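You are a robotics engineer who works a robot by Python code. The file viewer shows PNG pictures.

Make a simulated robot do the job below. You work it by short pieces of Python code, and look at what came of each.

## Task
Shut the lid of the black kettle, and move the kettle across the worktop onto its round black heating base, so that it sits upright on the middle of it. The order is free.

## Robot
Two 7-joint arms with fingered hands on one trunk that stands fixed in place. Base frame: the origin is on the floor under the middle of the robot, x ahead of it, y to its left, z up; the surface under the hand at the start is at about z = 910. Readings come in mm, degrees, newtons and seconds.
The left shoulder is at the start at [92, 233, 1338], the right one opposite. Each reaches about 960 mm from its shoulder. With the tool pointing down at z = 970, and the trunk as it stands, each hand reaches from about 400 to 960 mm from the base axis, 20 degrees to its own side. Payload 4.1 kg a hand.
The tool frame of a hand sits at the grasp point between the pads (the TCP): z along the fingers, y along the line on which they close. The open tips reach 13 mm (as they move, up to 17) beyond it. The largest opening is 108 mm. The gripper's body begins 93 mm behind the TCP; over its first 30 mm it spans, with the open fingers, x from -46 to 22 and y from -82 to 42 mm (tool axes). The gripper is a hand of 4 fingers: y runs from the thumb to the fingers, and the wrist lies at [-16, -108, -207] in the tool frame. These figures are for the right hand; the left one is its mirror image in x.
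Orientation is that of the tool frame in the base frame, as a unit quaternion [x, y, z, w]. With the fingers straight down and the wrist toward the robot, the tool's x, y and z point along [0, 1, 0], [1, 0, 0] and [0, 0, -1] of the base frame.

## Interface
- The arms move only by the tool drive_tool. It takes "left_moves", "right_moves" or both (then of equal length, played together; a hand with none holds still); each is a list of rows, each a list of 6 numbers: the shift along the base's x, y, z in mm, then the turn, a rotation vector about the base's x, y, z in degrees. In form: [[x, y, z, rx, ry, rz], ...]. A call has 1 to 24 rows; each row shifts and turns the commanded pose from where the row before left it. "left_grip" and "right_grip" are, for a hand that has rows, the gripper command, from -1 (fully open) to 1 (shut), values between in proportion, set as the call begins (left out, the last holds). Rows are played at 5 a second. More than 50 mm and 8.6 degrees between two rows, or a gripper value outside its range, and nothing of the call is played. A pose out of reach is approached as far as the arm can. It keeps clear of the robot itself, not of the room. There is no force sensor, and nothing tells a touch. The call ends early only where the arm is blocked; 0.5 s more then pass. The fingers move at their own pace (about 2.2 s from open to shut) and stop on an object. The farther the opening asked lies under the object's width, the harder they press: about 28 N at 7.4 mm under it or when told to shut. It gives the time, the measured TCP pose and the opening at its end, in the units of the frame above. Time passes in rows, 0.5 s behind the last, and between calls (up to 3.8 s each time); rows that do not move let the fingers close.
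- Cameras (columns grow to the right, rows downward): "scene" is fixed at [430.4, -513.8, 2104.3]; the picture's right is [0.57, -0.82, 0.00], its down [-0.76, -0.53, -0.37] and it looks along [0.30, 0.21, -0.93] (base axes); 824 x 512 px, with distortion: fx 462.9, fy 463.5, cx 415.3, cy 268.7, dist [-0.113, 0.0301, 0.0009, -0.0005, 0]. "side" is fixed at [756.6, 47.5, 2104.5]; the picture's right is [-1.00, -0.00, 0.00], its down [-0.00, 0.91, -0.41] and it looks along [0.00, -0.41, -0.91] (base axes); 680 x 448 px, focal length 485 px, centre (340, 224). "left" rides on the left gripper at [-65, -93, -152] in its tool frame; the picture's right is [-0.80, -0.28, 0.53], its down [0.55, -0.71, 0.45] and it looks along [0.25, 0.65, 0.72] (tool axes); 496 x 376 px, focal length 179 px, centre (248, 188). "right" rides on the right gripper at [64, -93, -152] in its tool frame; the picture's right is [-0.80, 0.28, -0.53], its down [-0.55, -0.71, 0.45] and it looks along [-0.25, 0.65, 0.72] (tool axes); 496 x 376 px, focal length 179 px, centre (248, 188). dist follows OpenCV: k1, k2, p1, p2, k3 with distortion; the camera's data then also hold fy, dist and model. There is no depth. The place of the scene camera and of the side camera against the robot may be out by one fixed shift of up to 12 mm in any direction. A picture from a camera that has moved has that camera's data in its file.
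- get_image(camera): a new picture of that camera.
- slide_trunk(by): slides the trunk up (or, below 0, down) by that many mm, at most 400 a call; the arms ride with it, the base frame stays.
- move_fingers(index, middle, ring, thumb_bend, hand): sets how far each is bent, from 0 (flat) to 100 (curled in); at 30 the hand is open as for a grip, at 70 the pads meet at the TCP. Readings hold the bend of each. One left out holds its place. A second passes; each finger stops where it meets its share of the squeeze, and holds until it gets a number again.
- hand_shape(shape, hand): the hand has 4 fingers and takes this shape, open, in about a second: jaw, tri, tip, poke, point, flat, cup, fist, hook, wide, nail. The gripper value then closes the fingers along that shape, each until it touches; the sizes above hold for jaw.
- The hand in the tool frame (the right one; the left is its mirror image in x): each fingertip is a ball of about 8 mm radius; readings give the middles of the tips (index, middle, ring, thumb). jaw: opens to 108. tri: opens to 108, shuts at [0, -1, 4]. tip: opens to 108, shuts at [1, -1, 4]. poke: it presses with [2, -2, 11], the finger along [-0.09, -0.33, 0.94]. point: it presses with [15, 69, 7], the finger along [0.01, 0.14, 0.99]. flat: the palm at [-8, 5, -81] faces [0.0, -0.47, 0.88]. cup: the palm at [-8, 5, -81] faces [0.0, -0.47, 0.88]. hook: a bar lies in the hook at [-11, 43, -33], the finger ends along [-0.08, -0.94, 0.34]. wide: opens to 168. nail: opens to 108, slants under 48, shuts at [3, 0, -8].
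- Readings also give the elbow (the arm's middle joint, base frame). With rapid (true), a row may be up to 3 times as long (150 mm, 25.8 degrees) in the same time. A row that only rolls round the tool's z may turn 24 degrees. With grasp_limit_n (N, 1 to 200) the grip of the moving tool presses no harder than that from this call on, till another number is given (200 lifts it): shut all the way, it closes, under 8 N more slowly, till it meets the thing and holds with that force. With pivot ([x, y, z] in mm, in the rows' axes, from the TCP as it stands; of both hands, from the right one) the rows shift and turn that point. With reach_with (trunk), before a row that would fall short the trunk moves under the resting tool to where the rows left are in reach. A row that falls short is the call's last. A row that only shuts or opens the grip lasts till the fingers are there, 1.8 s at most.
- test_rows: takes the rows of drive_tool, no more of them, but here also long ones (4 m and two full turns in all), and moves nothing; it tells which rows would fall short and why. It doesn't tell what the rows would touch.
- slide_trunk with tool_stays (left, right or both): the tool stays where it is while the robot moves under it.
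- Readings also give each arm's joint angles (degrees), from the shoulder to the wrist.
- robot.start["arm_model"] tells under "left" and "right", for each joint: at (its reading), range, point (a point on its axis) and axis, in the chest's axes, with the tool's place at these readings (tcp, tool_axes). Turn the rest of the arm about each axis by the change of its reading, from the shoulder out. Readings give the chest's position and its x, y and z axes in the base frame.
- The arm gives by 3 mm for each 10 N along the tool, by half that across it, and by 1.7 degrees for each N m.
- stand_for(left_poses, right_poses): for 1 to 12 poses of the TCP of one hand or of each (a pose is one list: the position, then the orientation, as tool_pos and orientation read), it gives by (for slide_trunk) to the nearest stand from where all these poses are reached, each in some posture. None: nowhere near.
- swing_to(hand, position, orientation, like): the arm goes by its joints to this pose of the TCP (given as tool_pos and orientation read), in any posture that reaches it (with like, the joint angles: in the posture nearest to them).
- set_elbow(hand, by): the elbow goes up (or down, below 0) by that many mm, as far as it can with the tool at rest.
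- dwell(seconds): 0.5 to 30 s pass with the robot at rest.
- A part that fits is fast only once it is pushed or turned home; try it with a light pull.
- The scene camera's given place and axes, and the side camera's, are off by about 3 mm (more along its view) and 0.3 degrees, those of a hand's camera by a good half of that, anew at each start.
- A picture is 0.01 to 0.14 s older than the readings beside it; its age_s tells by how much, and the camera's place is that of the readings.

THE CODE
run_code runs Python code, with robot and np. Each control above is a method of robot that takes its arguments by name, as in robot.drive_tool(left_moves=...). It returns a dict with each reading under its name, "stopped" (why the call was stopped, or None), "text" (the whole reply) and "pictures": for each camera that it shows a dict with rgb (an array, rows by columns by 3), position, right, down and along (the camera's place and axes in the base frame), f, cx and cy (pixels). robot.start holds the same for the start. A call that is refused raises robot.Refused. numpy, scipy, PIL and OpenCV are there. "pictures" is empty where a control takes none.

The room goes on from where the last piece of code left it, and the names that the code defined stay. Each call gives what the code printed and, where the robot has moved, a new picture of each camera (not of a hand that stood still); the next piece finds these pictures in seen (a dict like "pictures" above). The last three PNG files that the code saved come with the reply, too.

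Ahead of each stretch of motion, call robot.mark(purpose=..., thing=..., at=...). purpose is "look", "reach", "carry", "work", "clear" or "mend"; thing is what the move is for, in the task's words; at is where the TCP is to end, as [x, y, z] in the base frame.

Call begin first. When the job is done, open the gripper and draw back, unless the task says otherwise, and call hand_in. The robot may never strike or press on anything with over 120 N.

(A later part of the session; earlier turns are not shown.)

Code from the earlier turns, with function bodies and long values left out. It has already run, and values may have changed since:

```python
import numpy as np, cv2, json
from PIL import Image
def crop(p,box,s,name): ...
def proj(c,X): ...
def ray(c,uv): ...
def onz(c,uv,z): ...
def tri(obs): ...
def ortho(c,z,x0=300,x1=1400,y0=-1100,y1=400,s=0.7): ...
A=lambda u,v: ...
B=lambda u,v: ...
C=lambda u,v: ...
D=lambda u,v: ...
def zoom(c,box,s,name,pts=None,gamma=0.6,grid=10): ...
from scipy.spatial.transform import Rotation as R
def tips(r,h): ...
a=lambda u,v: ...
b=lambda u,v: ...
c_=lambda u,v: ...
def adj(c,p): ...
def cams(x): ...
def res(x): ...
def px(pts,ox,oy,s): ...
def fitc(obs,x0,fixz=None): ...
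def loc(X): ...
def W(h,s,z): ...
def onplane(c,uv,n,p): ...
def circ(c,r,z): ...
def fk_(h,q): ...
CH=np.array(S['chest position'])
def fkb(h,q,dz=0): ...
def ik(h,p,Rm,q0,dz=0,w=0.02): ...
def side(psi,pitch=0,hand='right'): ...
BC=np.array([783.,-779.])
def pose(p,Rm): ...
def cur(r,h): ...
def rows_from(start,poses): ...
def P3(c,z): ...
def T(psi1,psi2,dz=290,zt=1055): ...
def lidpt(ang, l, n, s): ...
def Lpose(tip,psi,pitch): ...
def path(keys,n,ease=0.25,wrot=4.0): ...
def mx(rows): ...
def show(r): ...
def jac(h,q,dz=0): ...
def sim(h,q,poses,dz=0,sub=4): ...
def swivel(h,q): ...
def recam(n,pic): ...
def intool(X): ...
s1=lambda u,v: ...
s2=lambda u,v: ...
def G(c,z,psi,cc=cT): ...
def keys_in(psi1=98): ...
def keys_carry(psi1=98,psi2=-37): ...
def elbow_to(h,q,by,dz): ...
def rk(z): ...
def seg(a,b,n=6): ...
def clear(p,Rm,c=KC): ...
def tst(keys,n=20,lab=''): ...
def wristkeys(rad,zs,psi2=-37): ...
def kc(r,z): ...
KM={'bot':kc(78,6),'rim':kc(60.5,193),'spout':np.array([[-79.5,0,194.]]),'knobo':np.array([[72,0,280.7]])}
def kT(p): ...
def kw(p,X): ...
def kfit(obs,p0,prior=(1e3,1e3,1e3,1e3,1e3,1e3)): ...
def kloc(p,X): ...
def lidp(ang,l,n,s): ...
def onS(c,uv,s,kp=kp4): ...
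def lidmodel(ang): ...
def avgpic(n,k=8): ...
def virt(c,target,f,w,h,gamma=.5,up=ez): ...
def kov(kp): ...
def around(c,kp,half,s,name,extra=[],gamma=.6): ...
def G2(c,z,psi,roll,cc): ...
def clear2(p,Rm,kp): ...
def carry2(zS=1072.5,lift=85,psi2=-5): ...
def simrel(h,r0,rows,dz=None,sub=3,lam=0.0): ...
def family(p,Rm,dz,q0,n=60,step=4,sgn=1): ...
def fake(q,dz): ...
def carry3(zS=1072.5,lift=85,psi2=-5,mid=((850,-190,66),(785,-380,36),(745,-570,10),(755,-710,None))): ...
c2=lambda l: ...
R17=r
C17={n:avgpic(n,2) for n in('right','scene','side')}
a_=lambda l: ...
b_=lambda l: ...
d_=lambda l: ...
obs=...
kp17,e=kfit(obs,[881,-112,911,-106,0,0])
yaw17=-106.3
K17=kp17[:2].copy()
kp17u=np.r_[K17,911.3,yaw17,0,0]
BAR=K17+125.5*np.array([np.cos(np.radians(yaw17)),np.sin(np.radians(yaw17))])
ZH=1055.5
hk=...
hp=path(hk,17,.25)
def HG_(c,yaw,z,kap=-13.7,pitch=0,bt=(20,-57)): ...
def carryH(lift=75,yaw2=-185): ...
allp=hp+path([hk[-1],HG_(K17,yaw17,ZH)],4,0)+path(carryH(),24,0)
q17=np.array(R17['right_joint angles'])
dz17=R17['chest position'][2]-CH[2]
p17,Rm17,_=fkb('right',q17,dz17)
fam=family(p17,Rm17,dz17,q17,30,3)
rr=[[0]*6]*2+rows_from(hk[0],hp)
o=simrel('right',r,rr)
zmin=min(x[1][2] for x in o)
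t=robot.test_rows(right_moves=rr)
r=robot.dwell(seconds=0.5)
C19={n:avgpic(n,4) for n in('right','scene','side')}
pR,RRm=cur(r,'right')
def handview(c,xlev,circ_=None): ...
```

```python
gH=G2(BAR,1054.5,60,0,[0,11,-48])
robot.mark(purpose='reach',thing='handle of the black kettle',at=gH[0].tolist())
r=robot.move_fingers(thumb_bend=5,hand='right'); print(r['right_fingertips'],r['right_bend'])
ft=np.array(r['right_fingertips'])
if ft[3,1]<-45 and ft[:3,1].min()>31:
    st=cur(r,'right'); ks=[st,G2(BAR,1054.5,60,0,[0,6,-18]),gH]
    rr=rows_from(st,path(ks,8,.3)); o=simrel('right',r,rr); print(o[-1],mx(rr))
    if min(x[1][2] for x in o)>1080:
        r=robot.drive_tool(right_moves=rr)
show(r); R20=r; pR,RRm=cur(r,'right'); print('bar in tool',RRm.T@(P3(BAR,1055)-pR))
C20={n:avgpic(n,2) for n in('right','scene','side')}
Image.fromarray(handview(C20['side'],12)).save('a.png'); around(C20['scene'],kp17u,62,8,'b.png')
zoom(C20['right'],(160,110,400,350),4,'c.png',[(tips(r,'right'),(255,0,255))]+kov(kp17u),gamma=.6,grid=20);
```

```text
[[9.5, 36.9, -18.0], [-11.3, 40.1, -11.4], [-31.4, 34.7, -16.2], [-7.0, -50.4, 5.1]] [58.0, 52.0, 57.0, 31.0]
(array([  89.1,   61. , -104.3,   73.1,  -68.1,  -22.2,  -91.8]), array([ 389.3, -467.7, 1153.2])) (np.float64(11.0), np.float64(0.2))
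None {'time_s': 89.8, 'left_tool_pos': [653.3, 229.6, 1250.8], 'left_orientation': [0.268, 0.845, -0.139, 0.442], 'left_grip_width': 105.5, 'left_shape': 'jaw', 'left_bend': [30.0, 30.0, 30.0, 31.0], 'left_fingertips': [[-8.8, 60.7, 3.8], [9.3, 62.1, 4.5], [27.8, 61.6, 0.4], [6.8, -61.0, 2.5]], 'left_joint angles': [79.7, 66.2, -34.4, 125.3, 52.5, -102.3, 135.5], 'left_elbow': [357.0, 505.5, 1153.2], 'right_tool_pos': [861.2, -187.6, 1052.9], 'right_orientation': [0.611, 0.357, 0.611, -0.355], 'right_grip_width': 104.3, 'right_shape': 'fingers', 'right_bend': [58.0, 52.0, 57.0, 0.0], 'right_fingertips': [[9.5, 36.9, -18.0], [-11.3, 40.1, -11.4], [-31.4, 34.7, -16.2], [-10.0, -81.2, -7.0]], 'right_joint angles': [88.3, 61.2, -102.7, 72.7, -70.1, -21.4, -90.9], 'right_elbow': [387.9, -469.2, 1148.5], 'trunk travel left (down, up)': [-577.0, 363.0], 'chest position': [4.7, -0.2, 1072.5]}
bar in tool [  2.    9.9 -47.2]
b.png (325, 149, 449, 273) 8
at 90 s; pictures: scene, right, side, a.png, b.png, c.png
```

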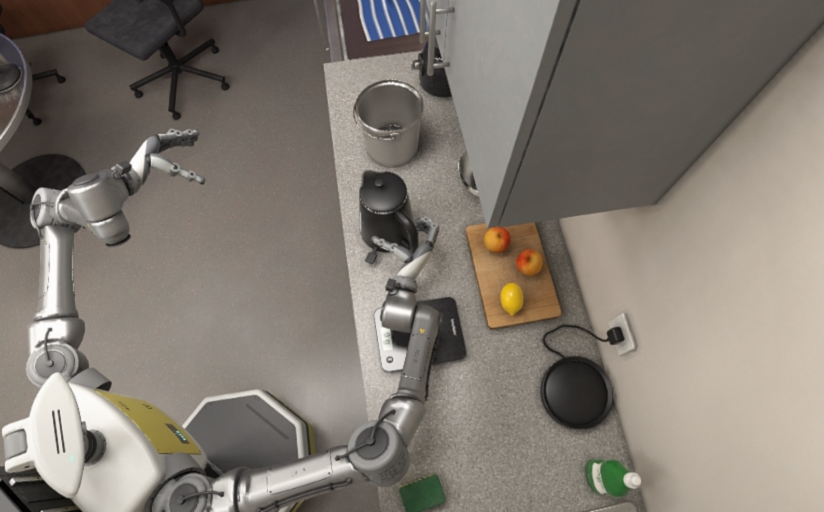

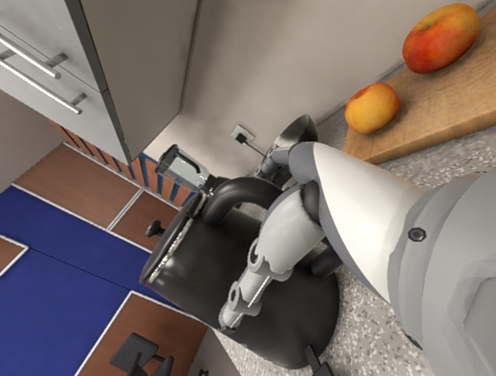

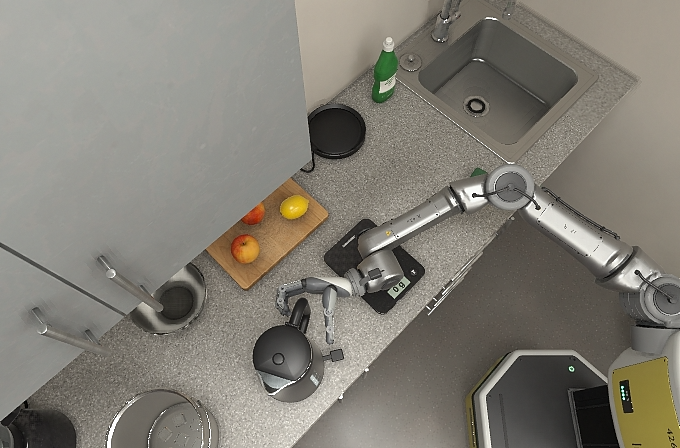

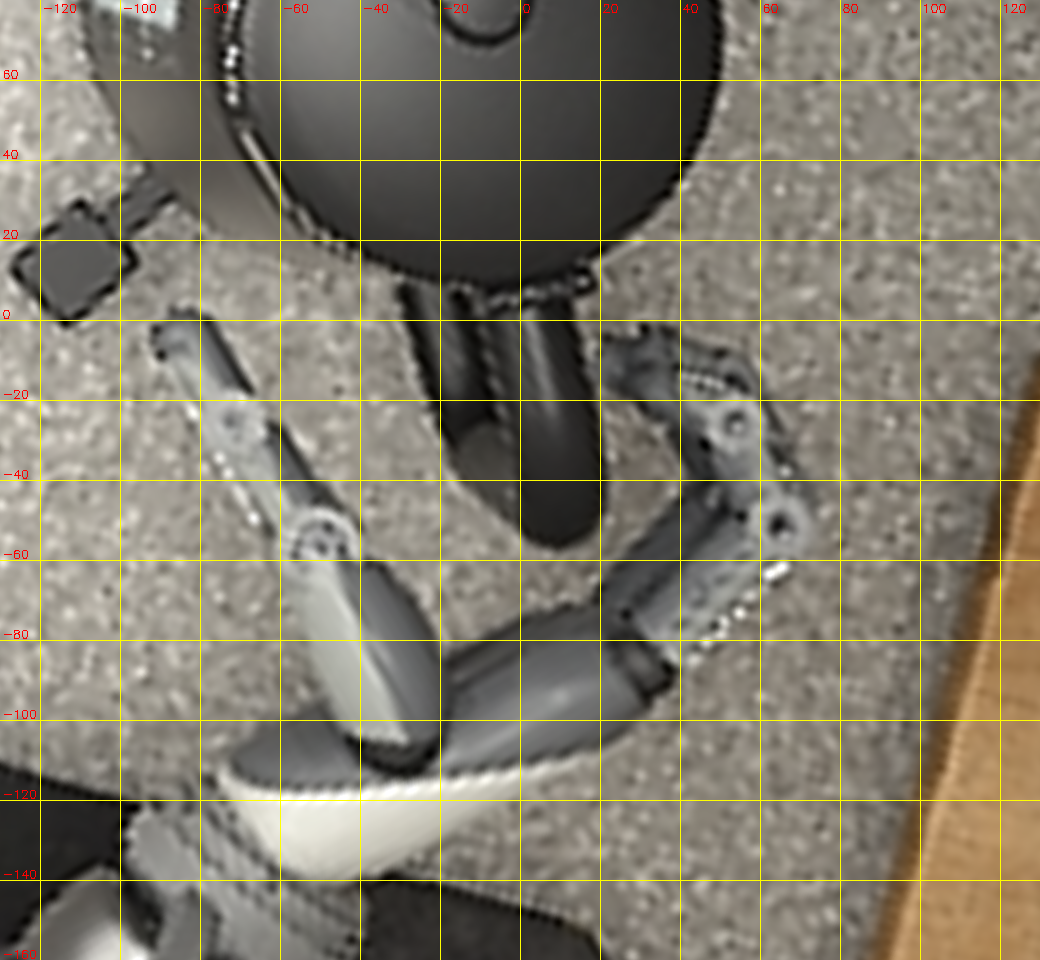

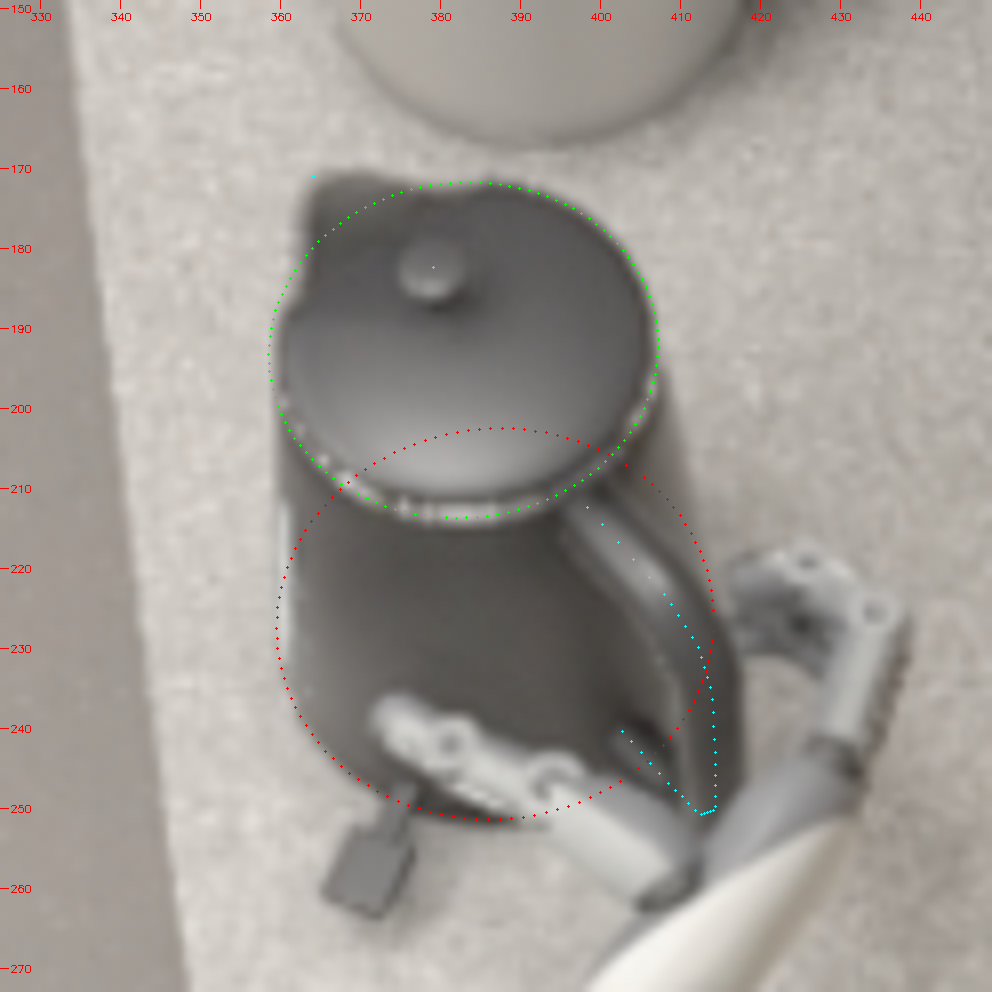

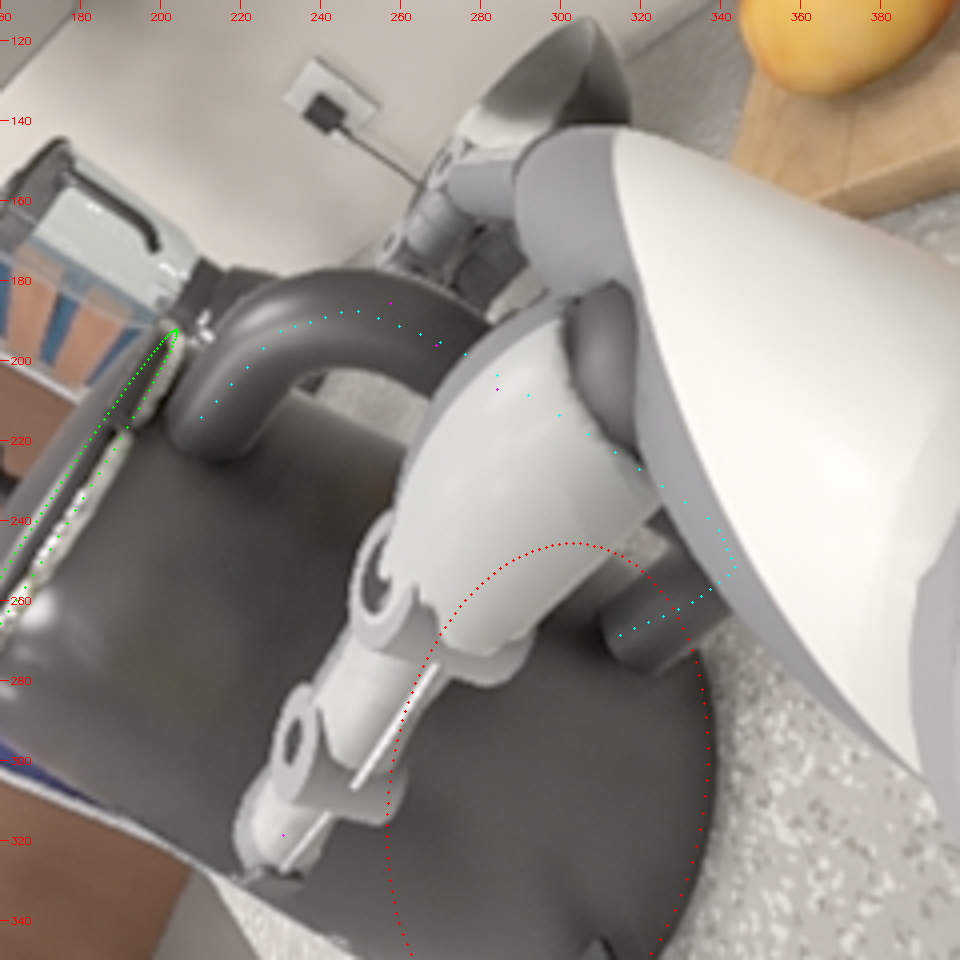

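```python
robot.mark(purpose='reach',thing='handle of the black kettle',at=[864,-178,1054])
r=robot.move_fingers(index=100,middle=100,ring=100,hand='right'); print(r['time_s'],r['right_fingertips'],r['right_bend'])
r=robot.dwell(seconds=0.5); print(r['time_s'],r['right_fingertips'],r['right_bend'],r['right_tool_pos'],r['right_orientation'])
R21=r; pR,RRm=cur(r,'right')
C21={n:avgpic(n,2) for n in('right','scene','side')}
Image.fromarray(handview(C21['side'],12)).save('a.png'); around(C21['scene'],kp17u,62,8,'b.png')
zoom(C21['right'],(150,110,400,370),4,'c.png',[(tips(r,'right'),(255,0,255))]+kov(kp17u),gamma=.6,grid=20);
```

```text
91.1 [[7.8, 4.6, -31.2], [-10.7, 3.8, -26.8], [-29.0, 1.2, -32.4], [-10.0, -81.2, -7.0]] [81.0, 80.0, 81.0, 0.0]
91.8 [[6.3, -1.1, -39.6], [-10.2, -7.2, -47.9], [-25.4, -9.4, -51.3], [-10.0, -81.2, -7.0]] [87.0, 92.0, 91.0, 0.0] [859.9, -185.7, 1053.8] [0.611, 0.355, 0.612, -0.356]
b.png (325, 149, 449, 273) 8
at 92 s; pictures: scene, right, side, a.png, b.png, c.png
```

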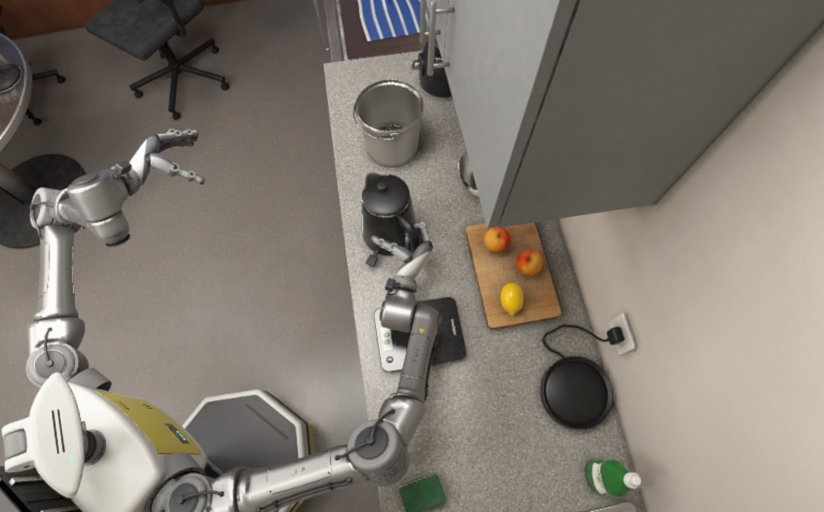

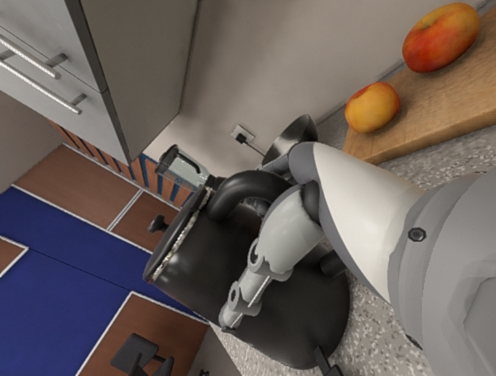

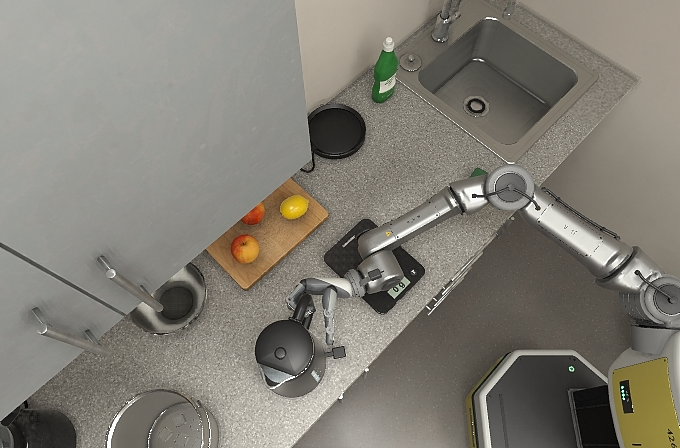

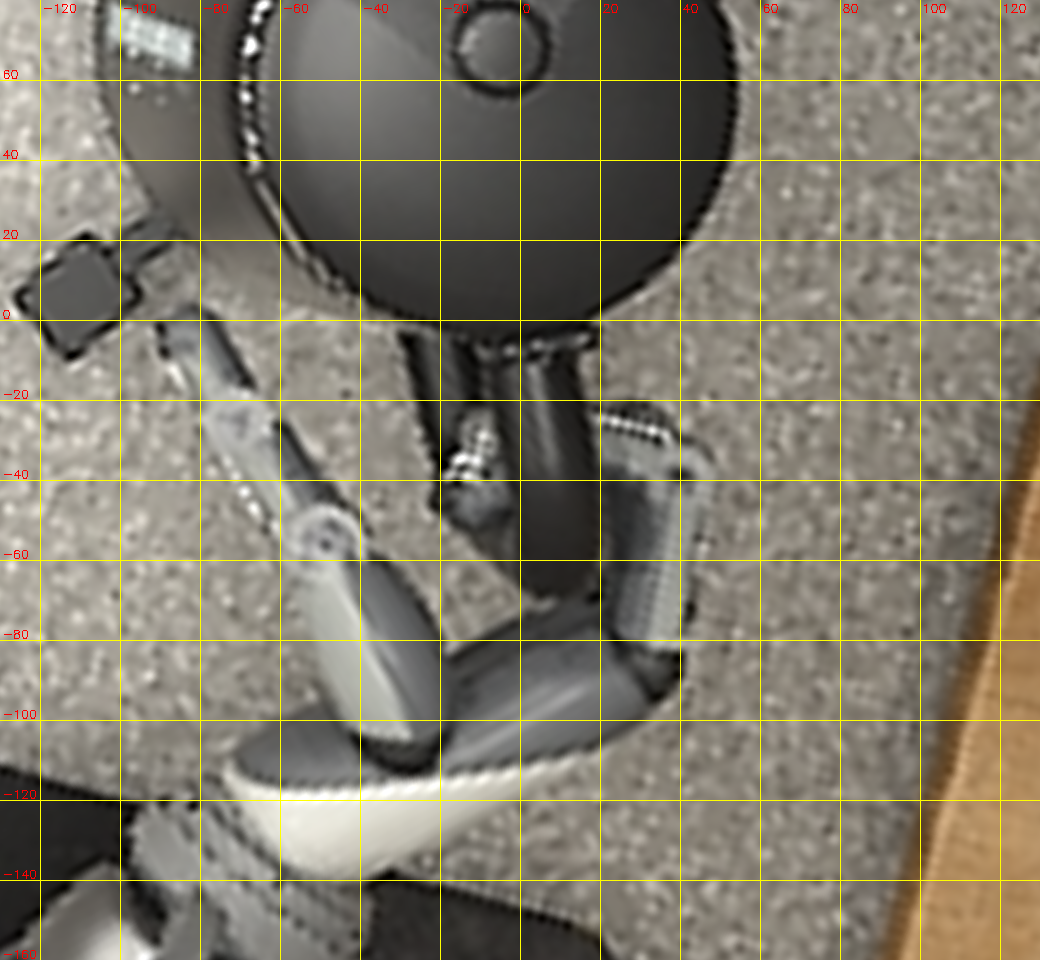

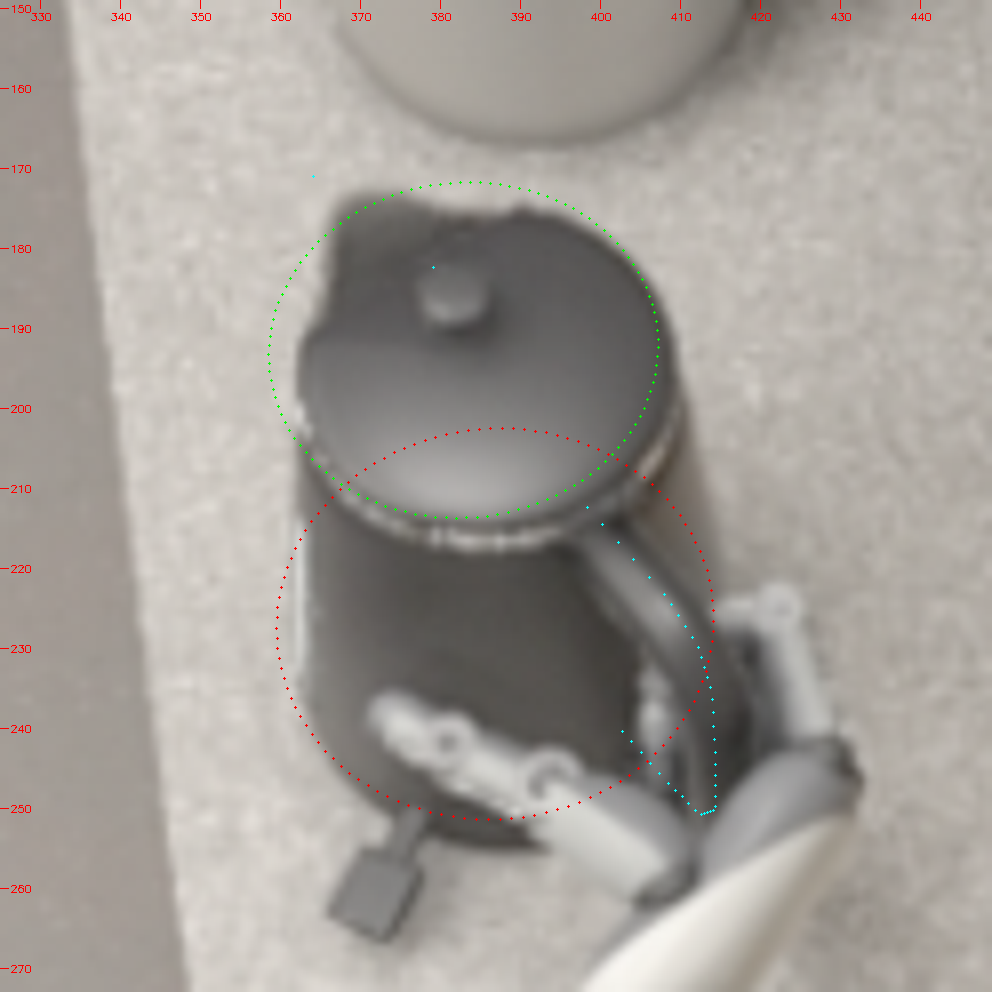

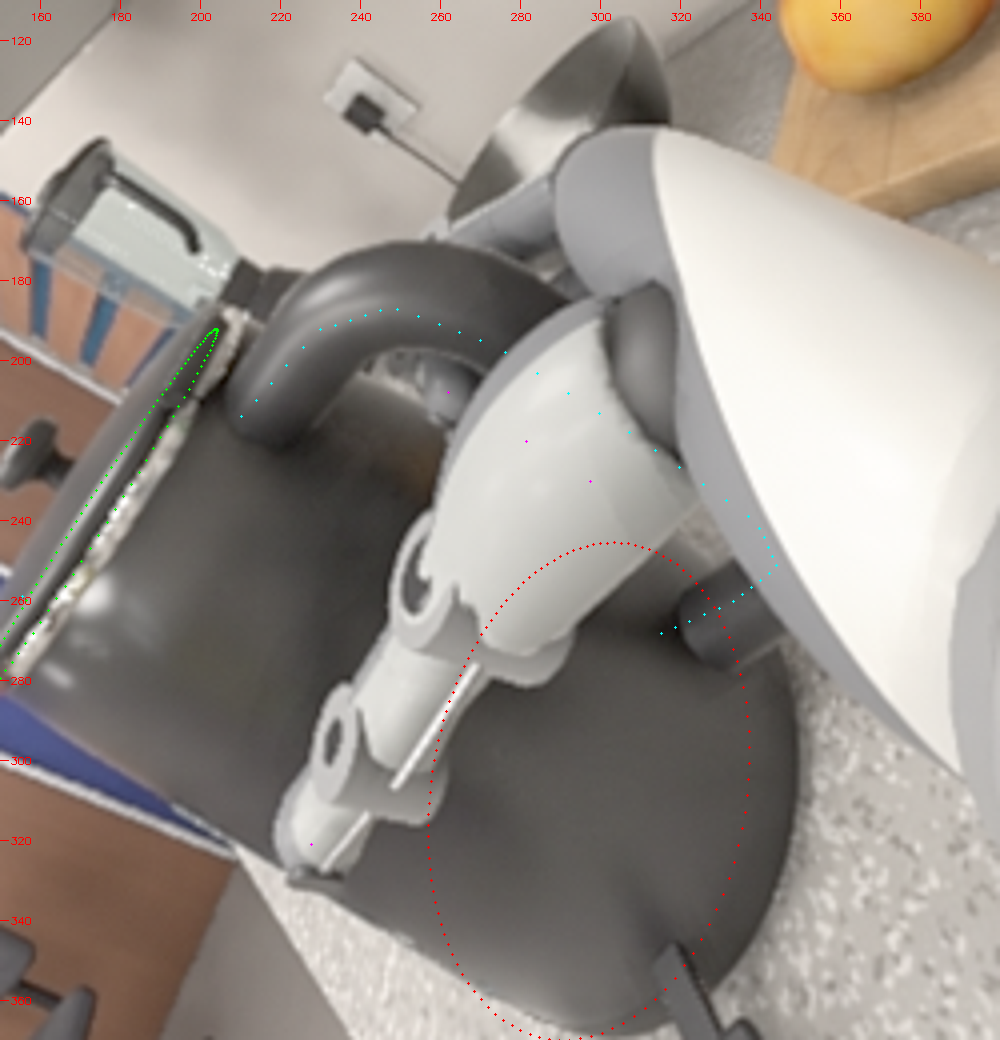

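```python
r=robot.dwell(seconds=0.5); print(r['time_s'],r['right_fingertips'],r['right_bend'],r['right_tool_pos'])
pR,RRm=cur(r,'right'); barw=pR+RRm@np.array([0,8,-60.])
kh=np.radians(71); axp=np.array([np.sin(kh),-np.cos(kh),0])   # positive turn lifts the kettle's far side
def about(pose_,c,rv,sh):
    Rr=R.from_rotvec(np.radians(rv)).as_matrix(); return (c+Rr@(pose_[0]-c)+sh,Rr@pose_[1])
l1=about((pR,RRm),barw,axp*5,np.array([0,0,20.])); print(l1[0]-pR)
rr=rows_from((pR,RRm),path([(pR,RRm),l1],7,.3)); o=simrel('right',r,rr); print(o[-1])
if min(x[1][2] for x in o)>1080:
    robot.mark(purpose='carry',thing='black kettle',at=l1[0].tolist())
    r=robot.drive_tool(right_moves=rr)
show(r); R22=r; p,Rm=cur(r,'right'); print(p-l1[0],np.degrees(R.from_matrix(Rm@l1[1].T).as_rotvec()))
C22={n:avgpic(n,2) for n in('right','scene','side','left')}
kpg=np.array([878,-125,930,-109,0,0.])
around(C22['side'],kpg,64,7,'a.png'); around(C22['scene'],kpg,62,8,'b.png')
zoom(C22['right'],(140,130,400,376),4,'c.png',kov(kpg),gamma=.6,grid=20);
```

```text
92.4 [[6.3, -1.1, -39.6], [-11.8, -10.5, -63.3], [-28.7, -11.4, -67.1], [-10.0, -81.2, -7.0]] [87.0, 100.0, 99.0, 0.0] [860.0, -185.9, 1053.8]
[-0.1 -0.2 25.3]
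(array([  88.1,   61.4, -100.9,   72.9,  -69.1,  -23.6,  -89. ]), array([ 387.9, -470.2, 1150.1]))
None {'time_s': 94.4, 'left_tool_pos': [653.3, 228.3, 1250.6], 'left_orientation': [0.267, 0.845, -0.14, 0.441], 'left_grip_width': 105.5, 'left_shape': 'jaw', 'left_bend': [30.0, 30.0, 30.0, 31.0], 'left_fingertips': [[-8.8, 60.7, 3.8], [9.3, 62.1, 4.5], [27.8, 61.6, 0.4], [6.8, -61.0, 2.5]], 'left_joint angles': [80.2, 66.1, -34.3, 125.0, 53.0, -102.6, 135.3], 'left_elbow': [360.4, 507.7, 1148.7], 'right_tool_pos': [860.7, -188.3, 1078.4], 'right_orientation': [0.583, 0.336, 0.638, -0.374], 'right_grip_width': 72.5, 'right_shape': 'fingers', 'right_bend': [87.0, 99.0, 100.0, 0.0], 'right_fingertips': [[6.3, -1.1, -39.6], [-10.1, -8.0, -61.3], [-28.6, -9.9, -68.7], [-10.0, -81.2, -7.0]], 'right_joint angles': [88.7, 61.3, -102.0, 72.9, -69.2, -24.7, -88.2], 'right_elbow': [387.3, -471.6, 1150.2], 'trunk travel left (down, up)': [-577.0, 363.0], 'chest position': [5.6, 0.1, 1069.6]}
[ 0.8 -2.2 -0.7] [ 0.2 -0.6 -0. ]
a.png (224, 286, 352, 414) 7
b.png (327, 149, 451, 273) 8
at 95 s; pictures: scene, right, side, a.png, b.png, c.png
```

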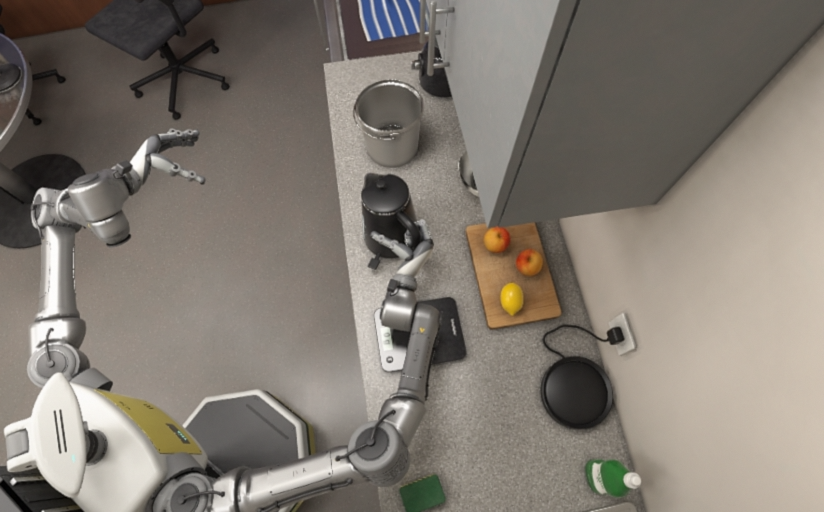

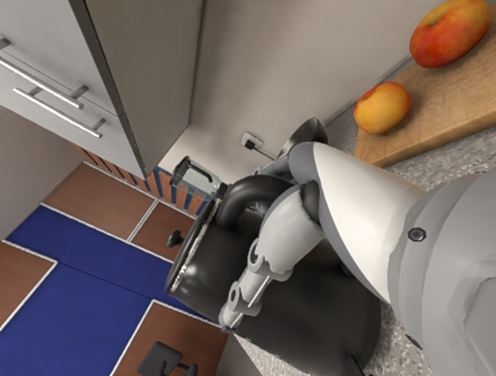

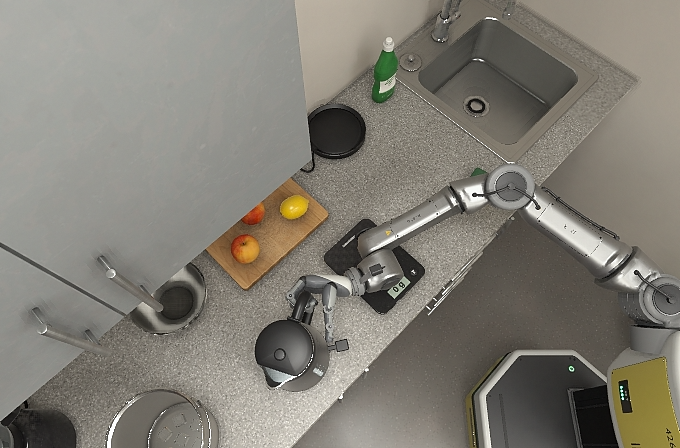

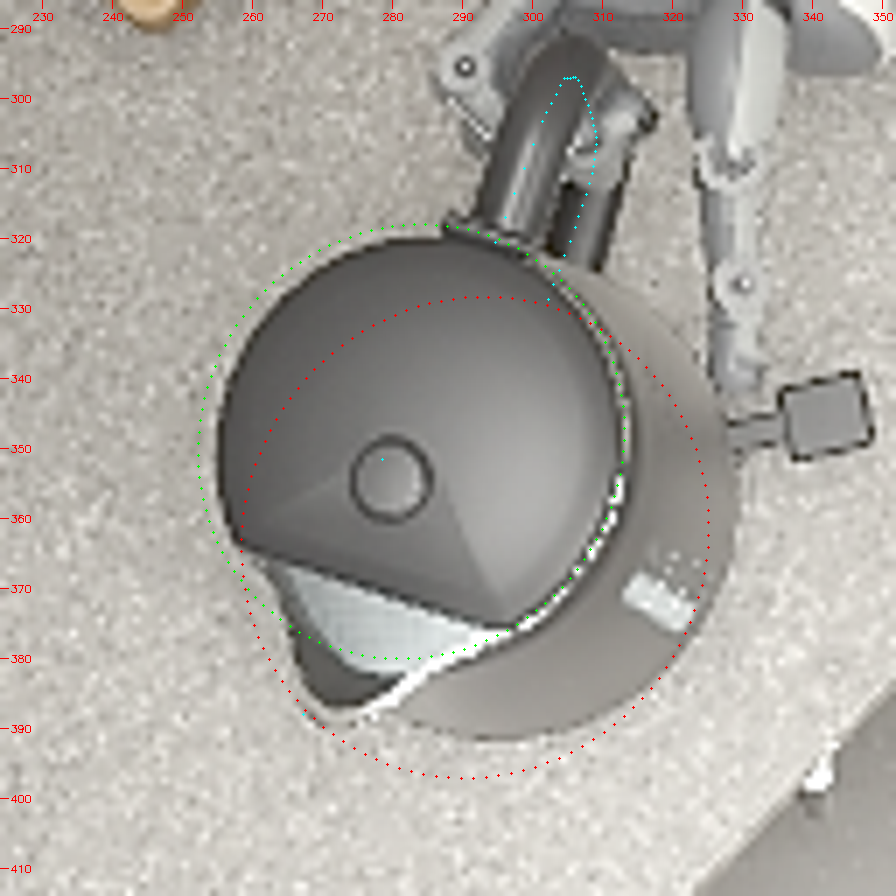

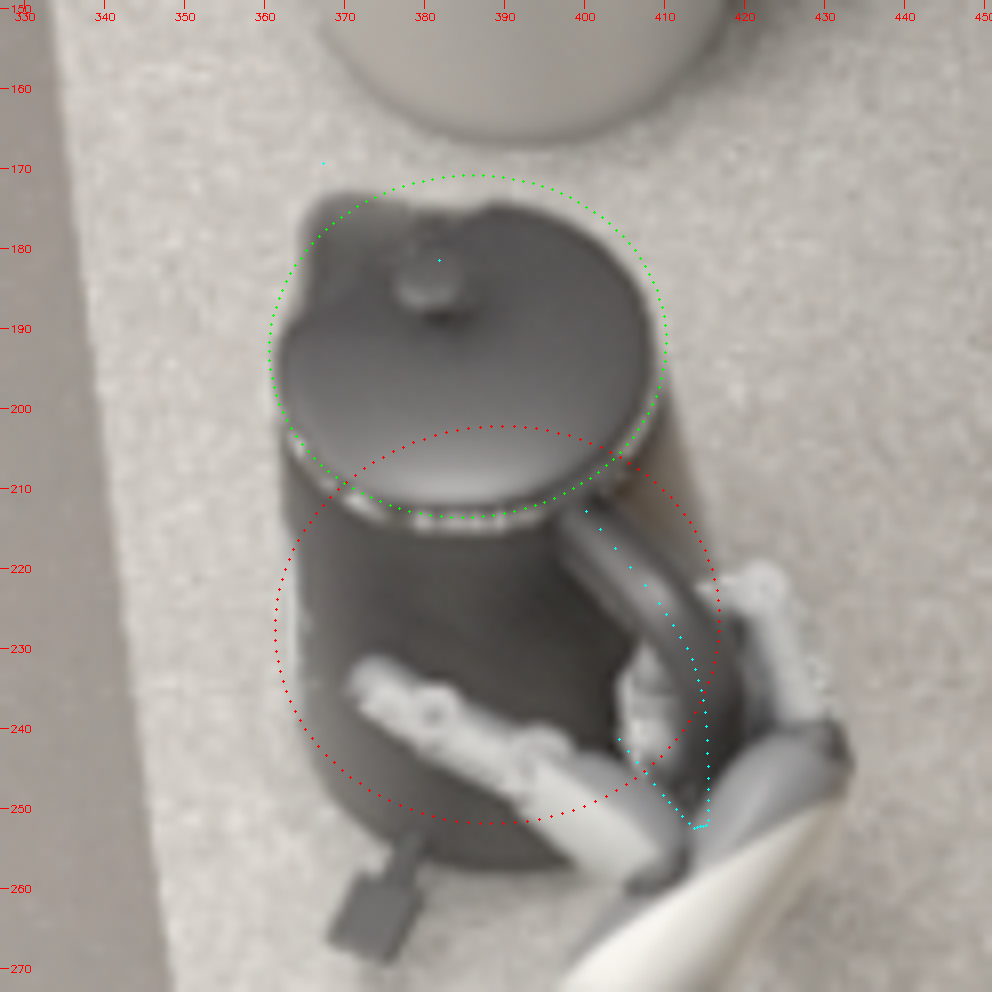

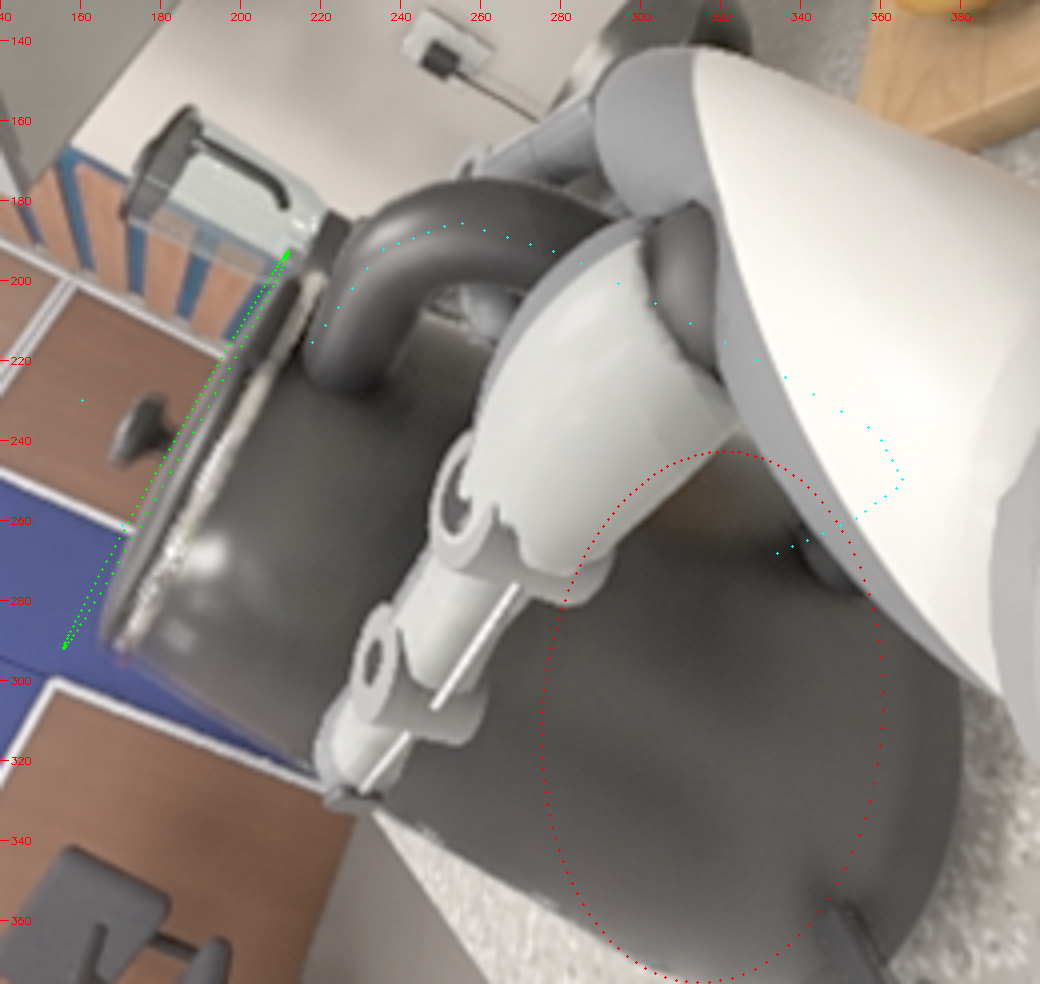

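```python
a_=lambda l:px(l,224,286,7); b_=lambda l:px(l,327,149,8); d_=lambda l:px(l,140,130,4)
obs=[(C22['side'],'knob',a_([(391,479)])),(C22['side'],'spout',a_([(330,718)])),(C22['side'],'bot',a_([(420,727),(510,741),(610,715),(690,640),(732,540),(700,350)])),(C22['side'],'rim',a_([(637,420),(622,510),(570,595)])),
(C22['scene'],'knob',b_([(430,278)])),(C22['scene'],'bot',b_([(310,770),(370,830),(450,866),(520,872)])),(C22['scene'],'rim',b_([(330,495),(410,529),(490,533)])),
(C22['right'],'bot',d_([(962,720),(955,810),(925,900),(890,955)])),(C22['right'],'rim',d_([(290,335),(230,440),(165,565)]))]
kp22,e=kfit(obs,[872,-135,920,-108,-4,1]); print(kp22,e)
B_=kw(kp22,kc(76,0)); print('lowest foot',B_[B_[:,2].argmin()],'highest',B_[:,2].max())
pR,RRm=cur(R22,'right')
for hz in [(124,145),(126,100),(126,60),(100,177)]: print(hz,RRm.T@(kw(kp22,np.array([[hz[0],0,hz[1]]],float))[0]-pR))
print(kloc(kp22,tips(R22,'right')))
zoom(C22['right'],(140,130,400,376),4,'a.png',kov(kp22),gamma=.6,grid=20)
Image.fromarray(handview(C22['side'],12)).save('b.png')
around(C22['left'],kp22,70,7,'c.png');
```

```text
[ 869.6 -137.9  917.3 -106.9   -3.9    2.1] 0.49912719945278244
lowest foot [905.1 -71.  911.5] highest 923.1781569067962
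(124, 145) [ -1.3   9.7 -61.7]
(126, 100) [-45.3  10.6 -71.3]
(126, 60) [-84.7  11.  -78.1]
(100, 177) [ 26.2   4.1 -33.2]
[[101.7  -5.9 156.3]
 [118.3 -16.9 136.5]
 [121.8 -19.9 117.1]
 [ 50.1 -76.5 146.6]]
c.png (326, 275, 466, 376) 7
at 95 s; pictures: a.png, b.png, c.png
```

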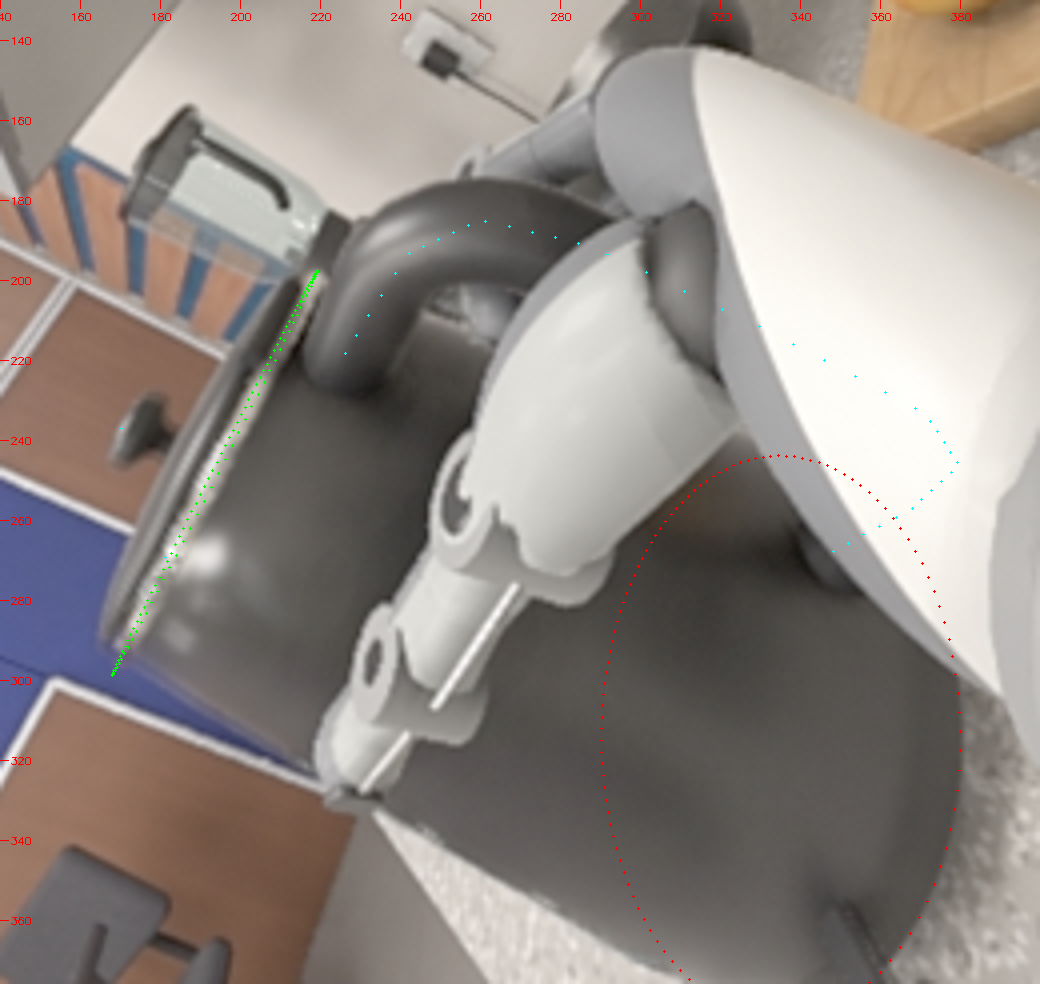

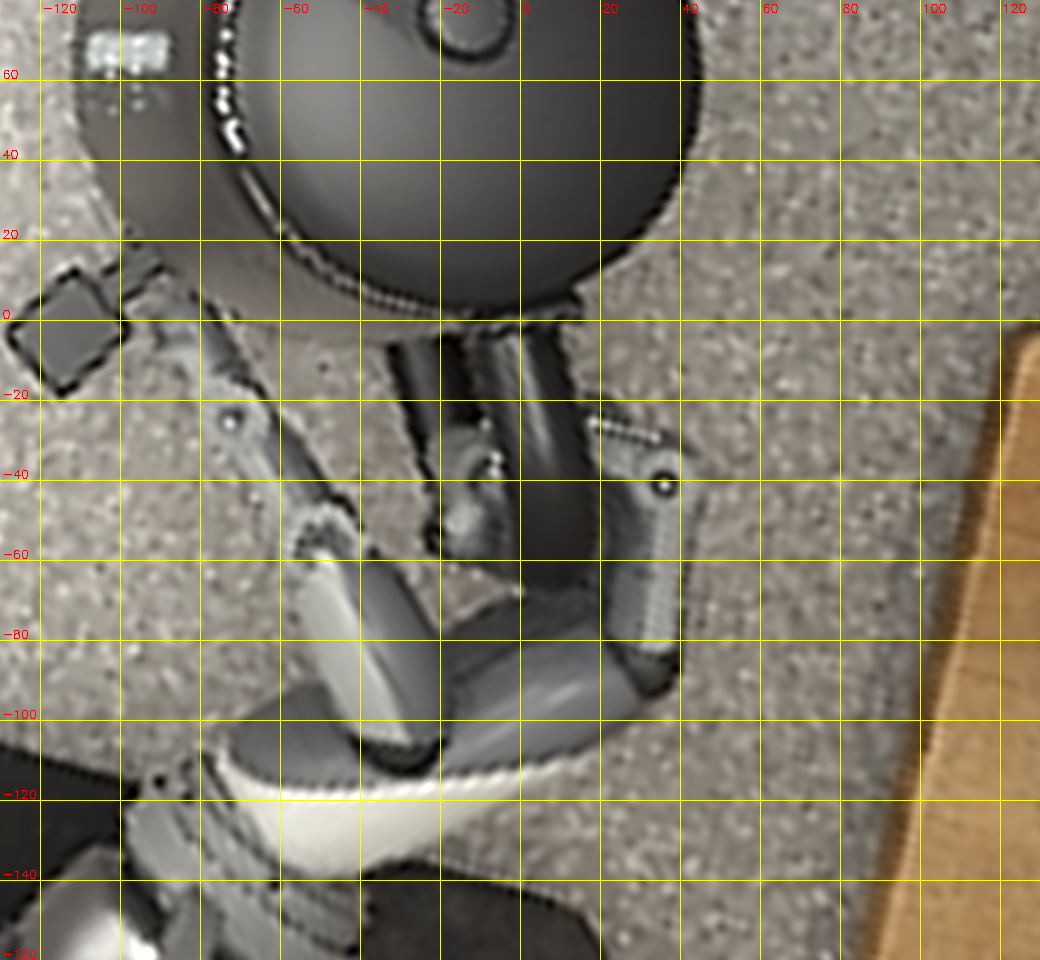

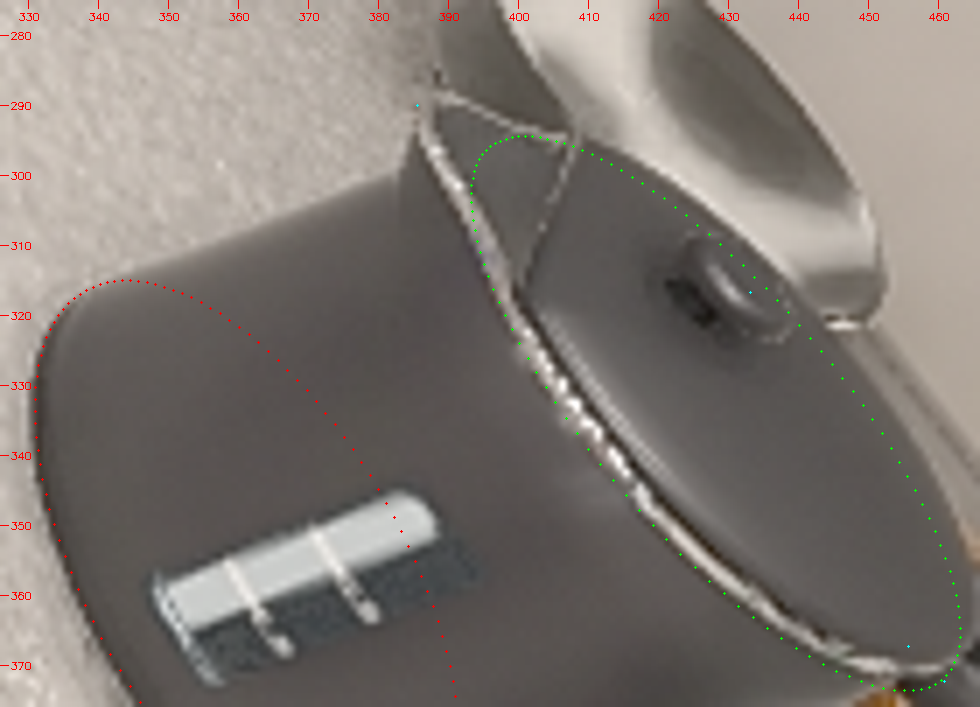

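```python
kh=np.radians(71); axp=np.array([np.sin(kh),-np.cos(kh),0])
barw=pR+RRm@np.array([0,9,-61.])
l2=about((pR,RRm),barw,axp*8,np.array([0,0,10.])); print(l2[0]-pR)
rr=rows_from((pR,RRm),path([(pR,RRm),l2],7,.3)); o=simrel('right',R22,rr); print(o[-1])
if min(x[1][2] for x in o)>1080:
    robot.mark(purpose='carry',thing='black kettle',at=l2[0].tolist())
    r=robot.drive_tool(right_moves=rr)
show(r); R23=r; p,Rm=cur(r,'right'); print(p-l2[0],np.degrees(R.from_matrix(Rm@l2[1].T).as_rotvec()))
C23={n:avgpic(n,2) for n in('right','scene','side','left')}
kpg=np.array([872,-130,930,-107,-2,1.])
around(C23['side'],kpg,64,7,'a.png'); around(C23['scene'],kpg,62,8,'b.png')
zoom(C23['right'],(140,130,400,376),4,'c.png',kov(kpg),gamma=.6,grid=20);
```

```text
[-0.5 -1.3 18.5]
(array([ 86.7,  60.6, -99.5,  72.6, -68.1, -29.7, -85. ]), array([ 390.9, -468.4, 1138.9]))
None {'time_s': 97.6, 'left_tool_pos': [653.4, 229.2, 1250.4], 'left_orientation': [0.267, 0.845, -0.14, 0.441], 'left_grip_width': 105.5, 'left_shape': 'jaw', 'left_bend': [30.0, 30.0, 30.0, 31.0], 'left_fingertips': [[-8.8, 60.7, 3.8], [9.3, 62.1, 4.5], [27.8, 61.6, 0.4], [6.8, -61.0, 2.5]], 'left_joint angles': [80.2, 66.2, -34.2, 125.2, 53.0, -102.7, 135.4], 'left_elbow': [358.5, 506.5, 1152.2], 'right_tool_pos': [859.8, -188.1, 1097.4], 'right_orientation': [0.548, 0.303, 0.667, -0.404], 'right_grip_width': 71.6, 'right_shape': 'fingers', 'right_bend': [90.0, 100.0, 100.0, 0.0], 'right_fingertips': [[4.5, -4.8, -45.5], [-8.4, -9.0, -63.3], [-27.3, -11.0, -71.1], [-10.0, -81.2, -7.0]], 'right_joint angles': [86.9, 61.2, -99.1, 73.3, -68.3, -28.3, -85.3], 'right_elbow': [391.4, -471.7, 1142.0], 'trunk travel left (down, up)': [-577.0, 363.0], 'chest position': [6.9, -0.8, 1069.9]}
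[-0.4  1.5  0.5] [-0.5  0.7  0.1]
a.png (226, 285, 354, 413) 7
b.png (326, 150, 450, 274) 8
at 98 s; pictures: scene, right, side, a.png, b.png, c.png
```

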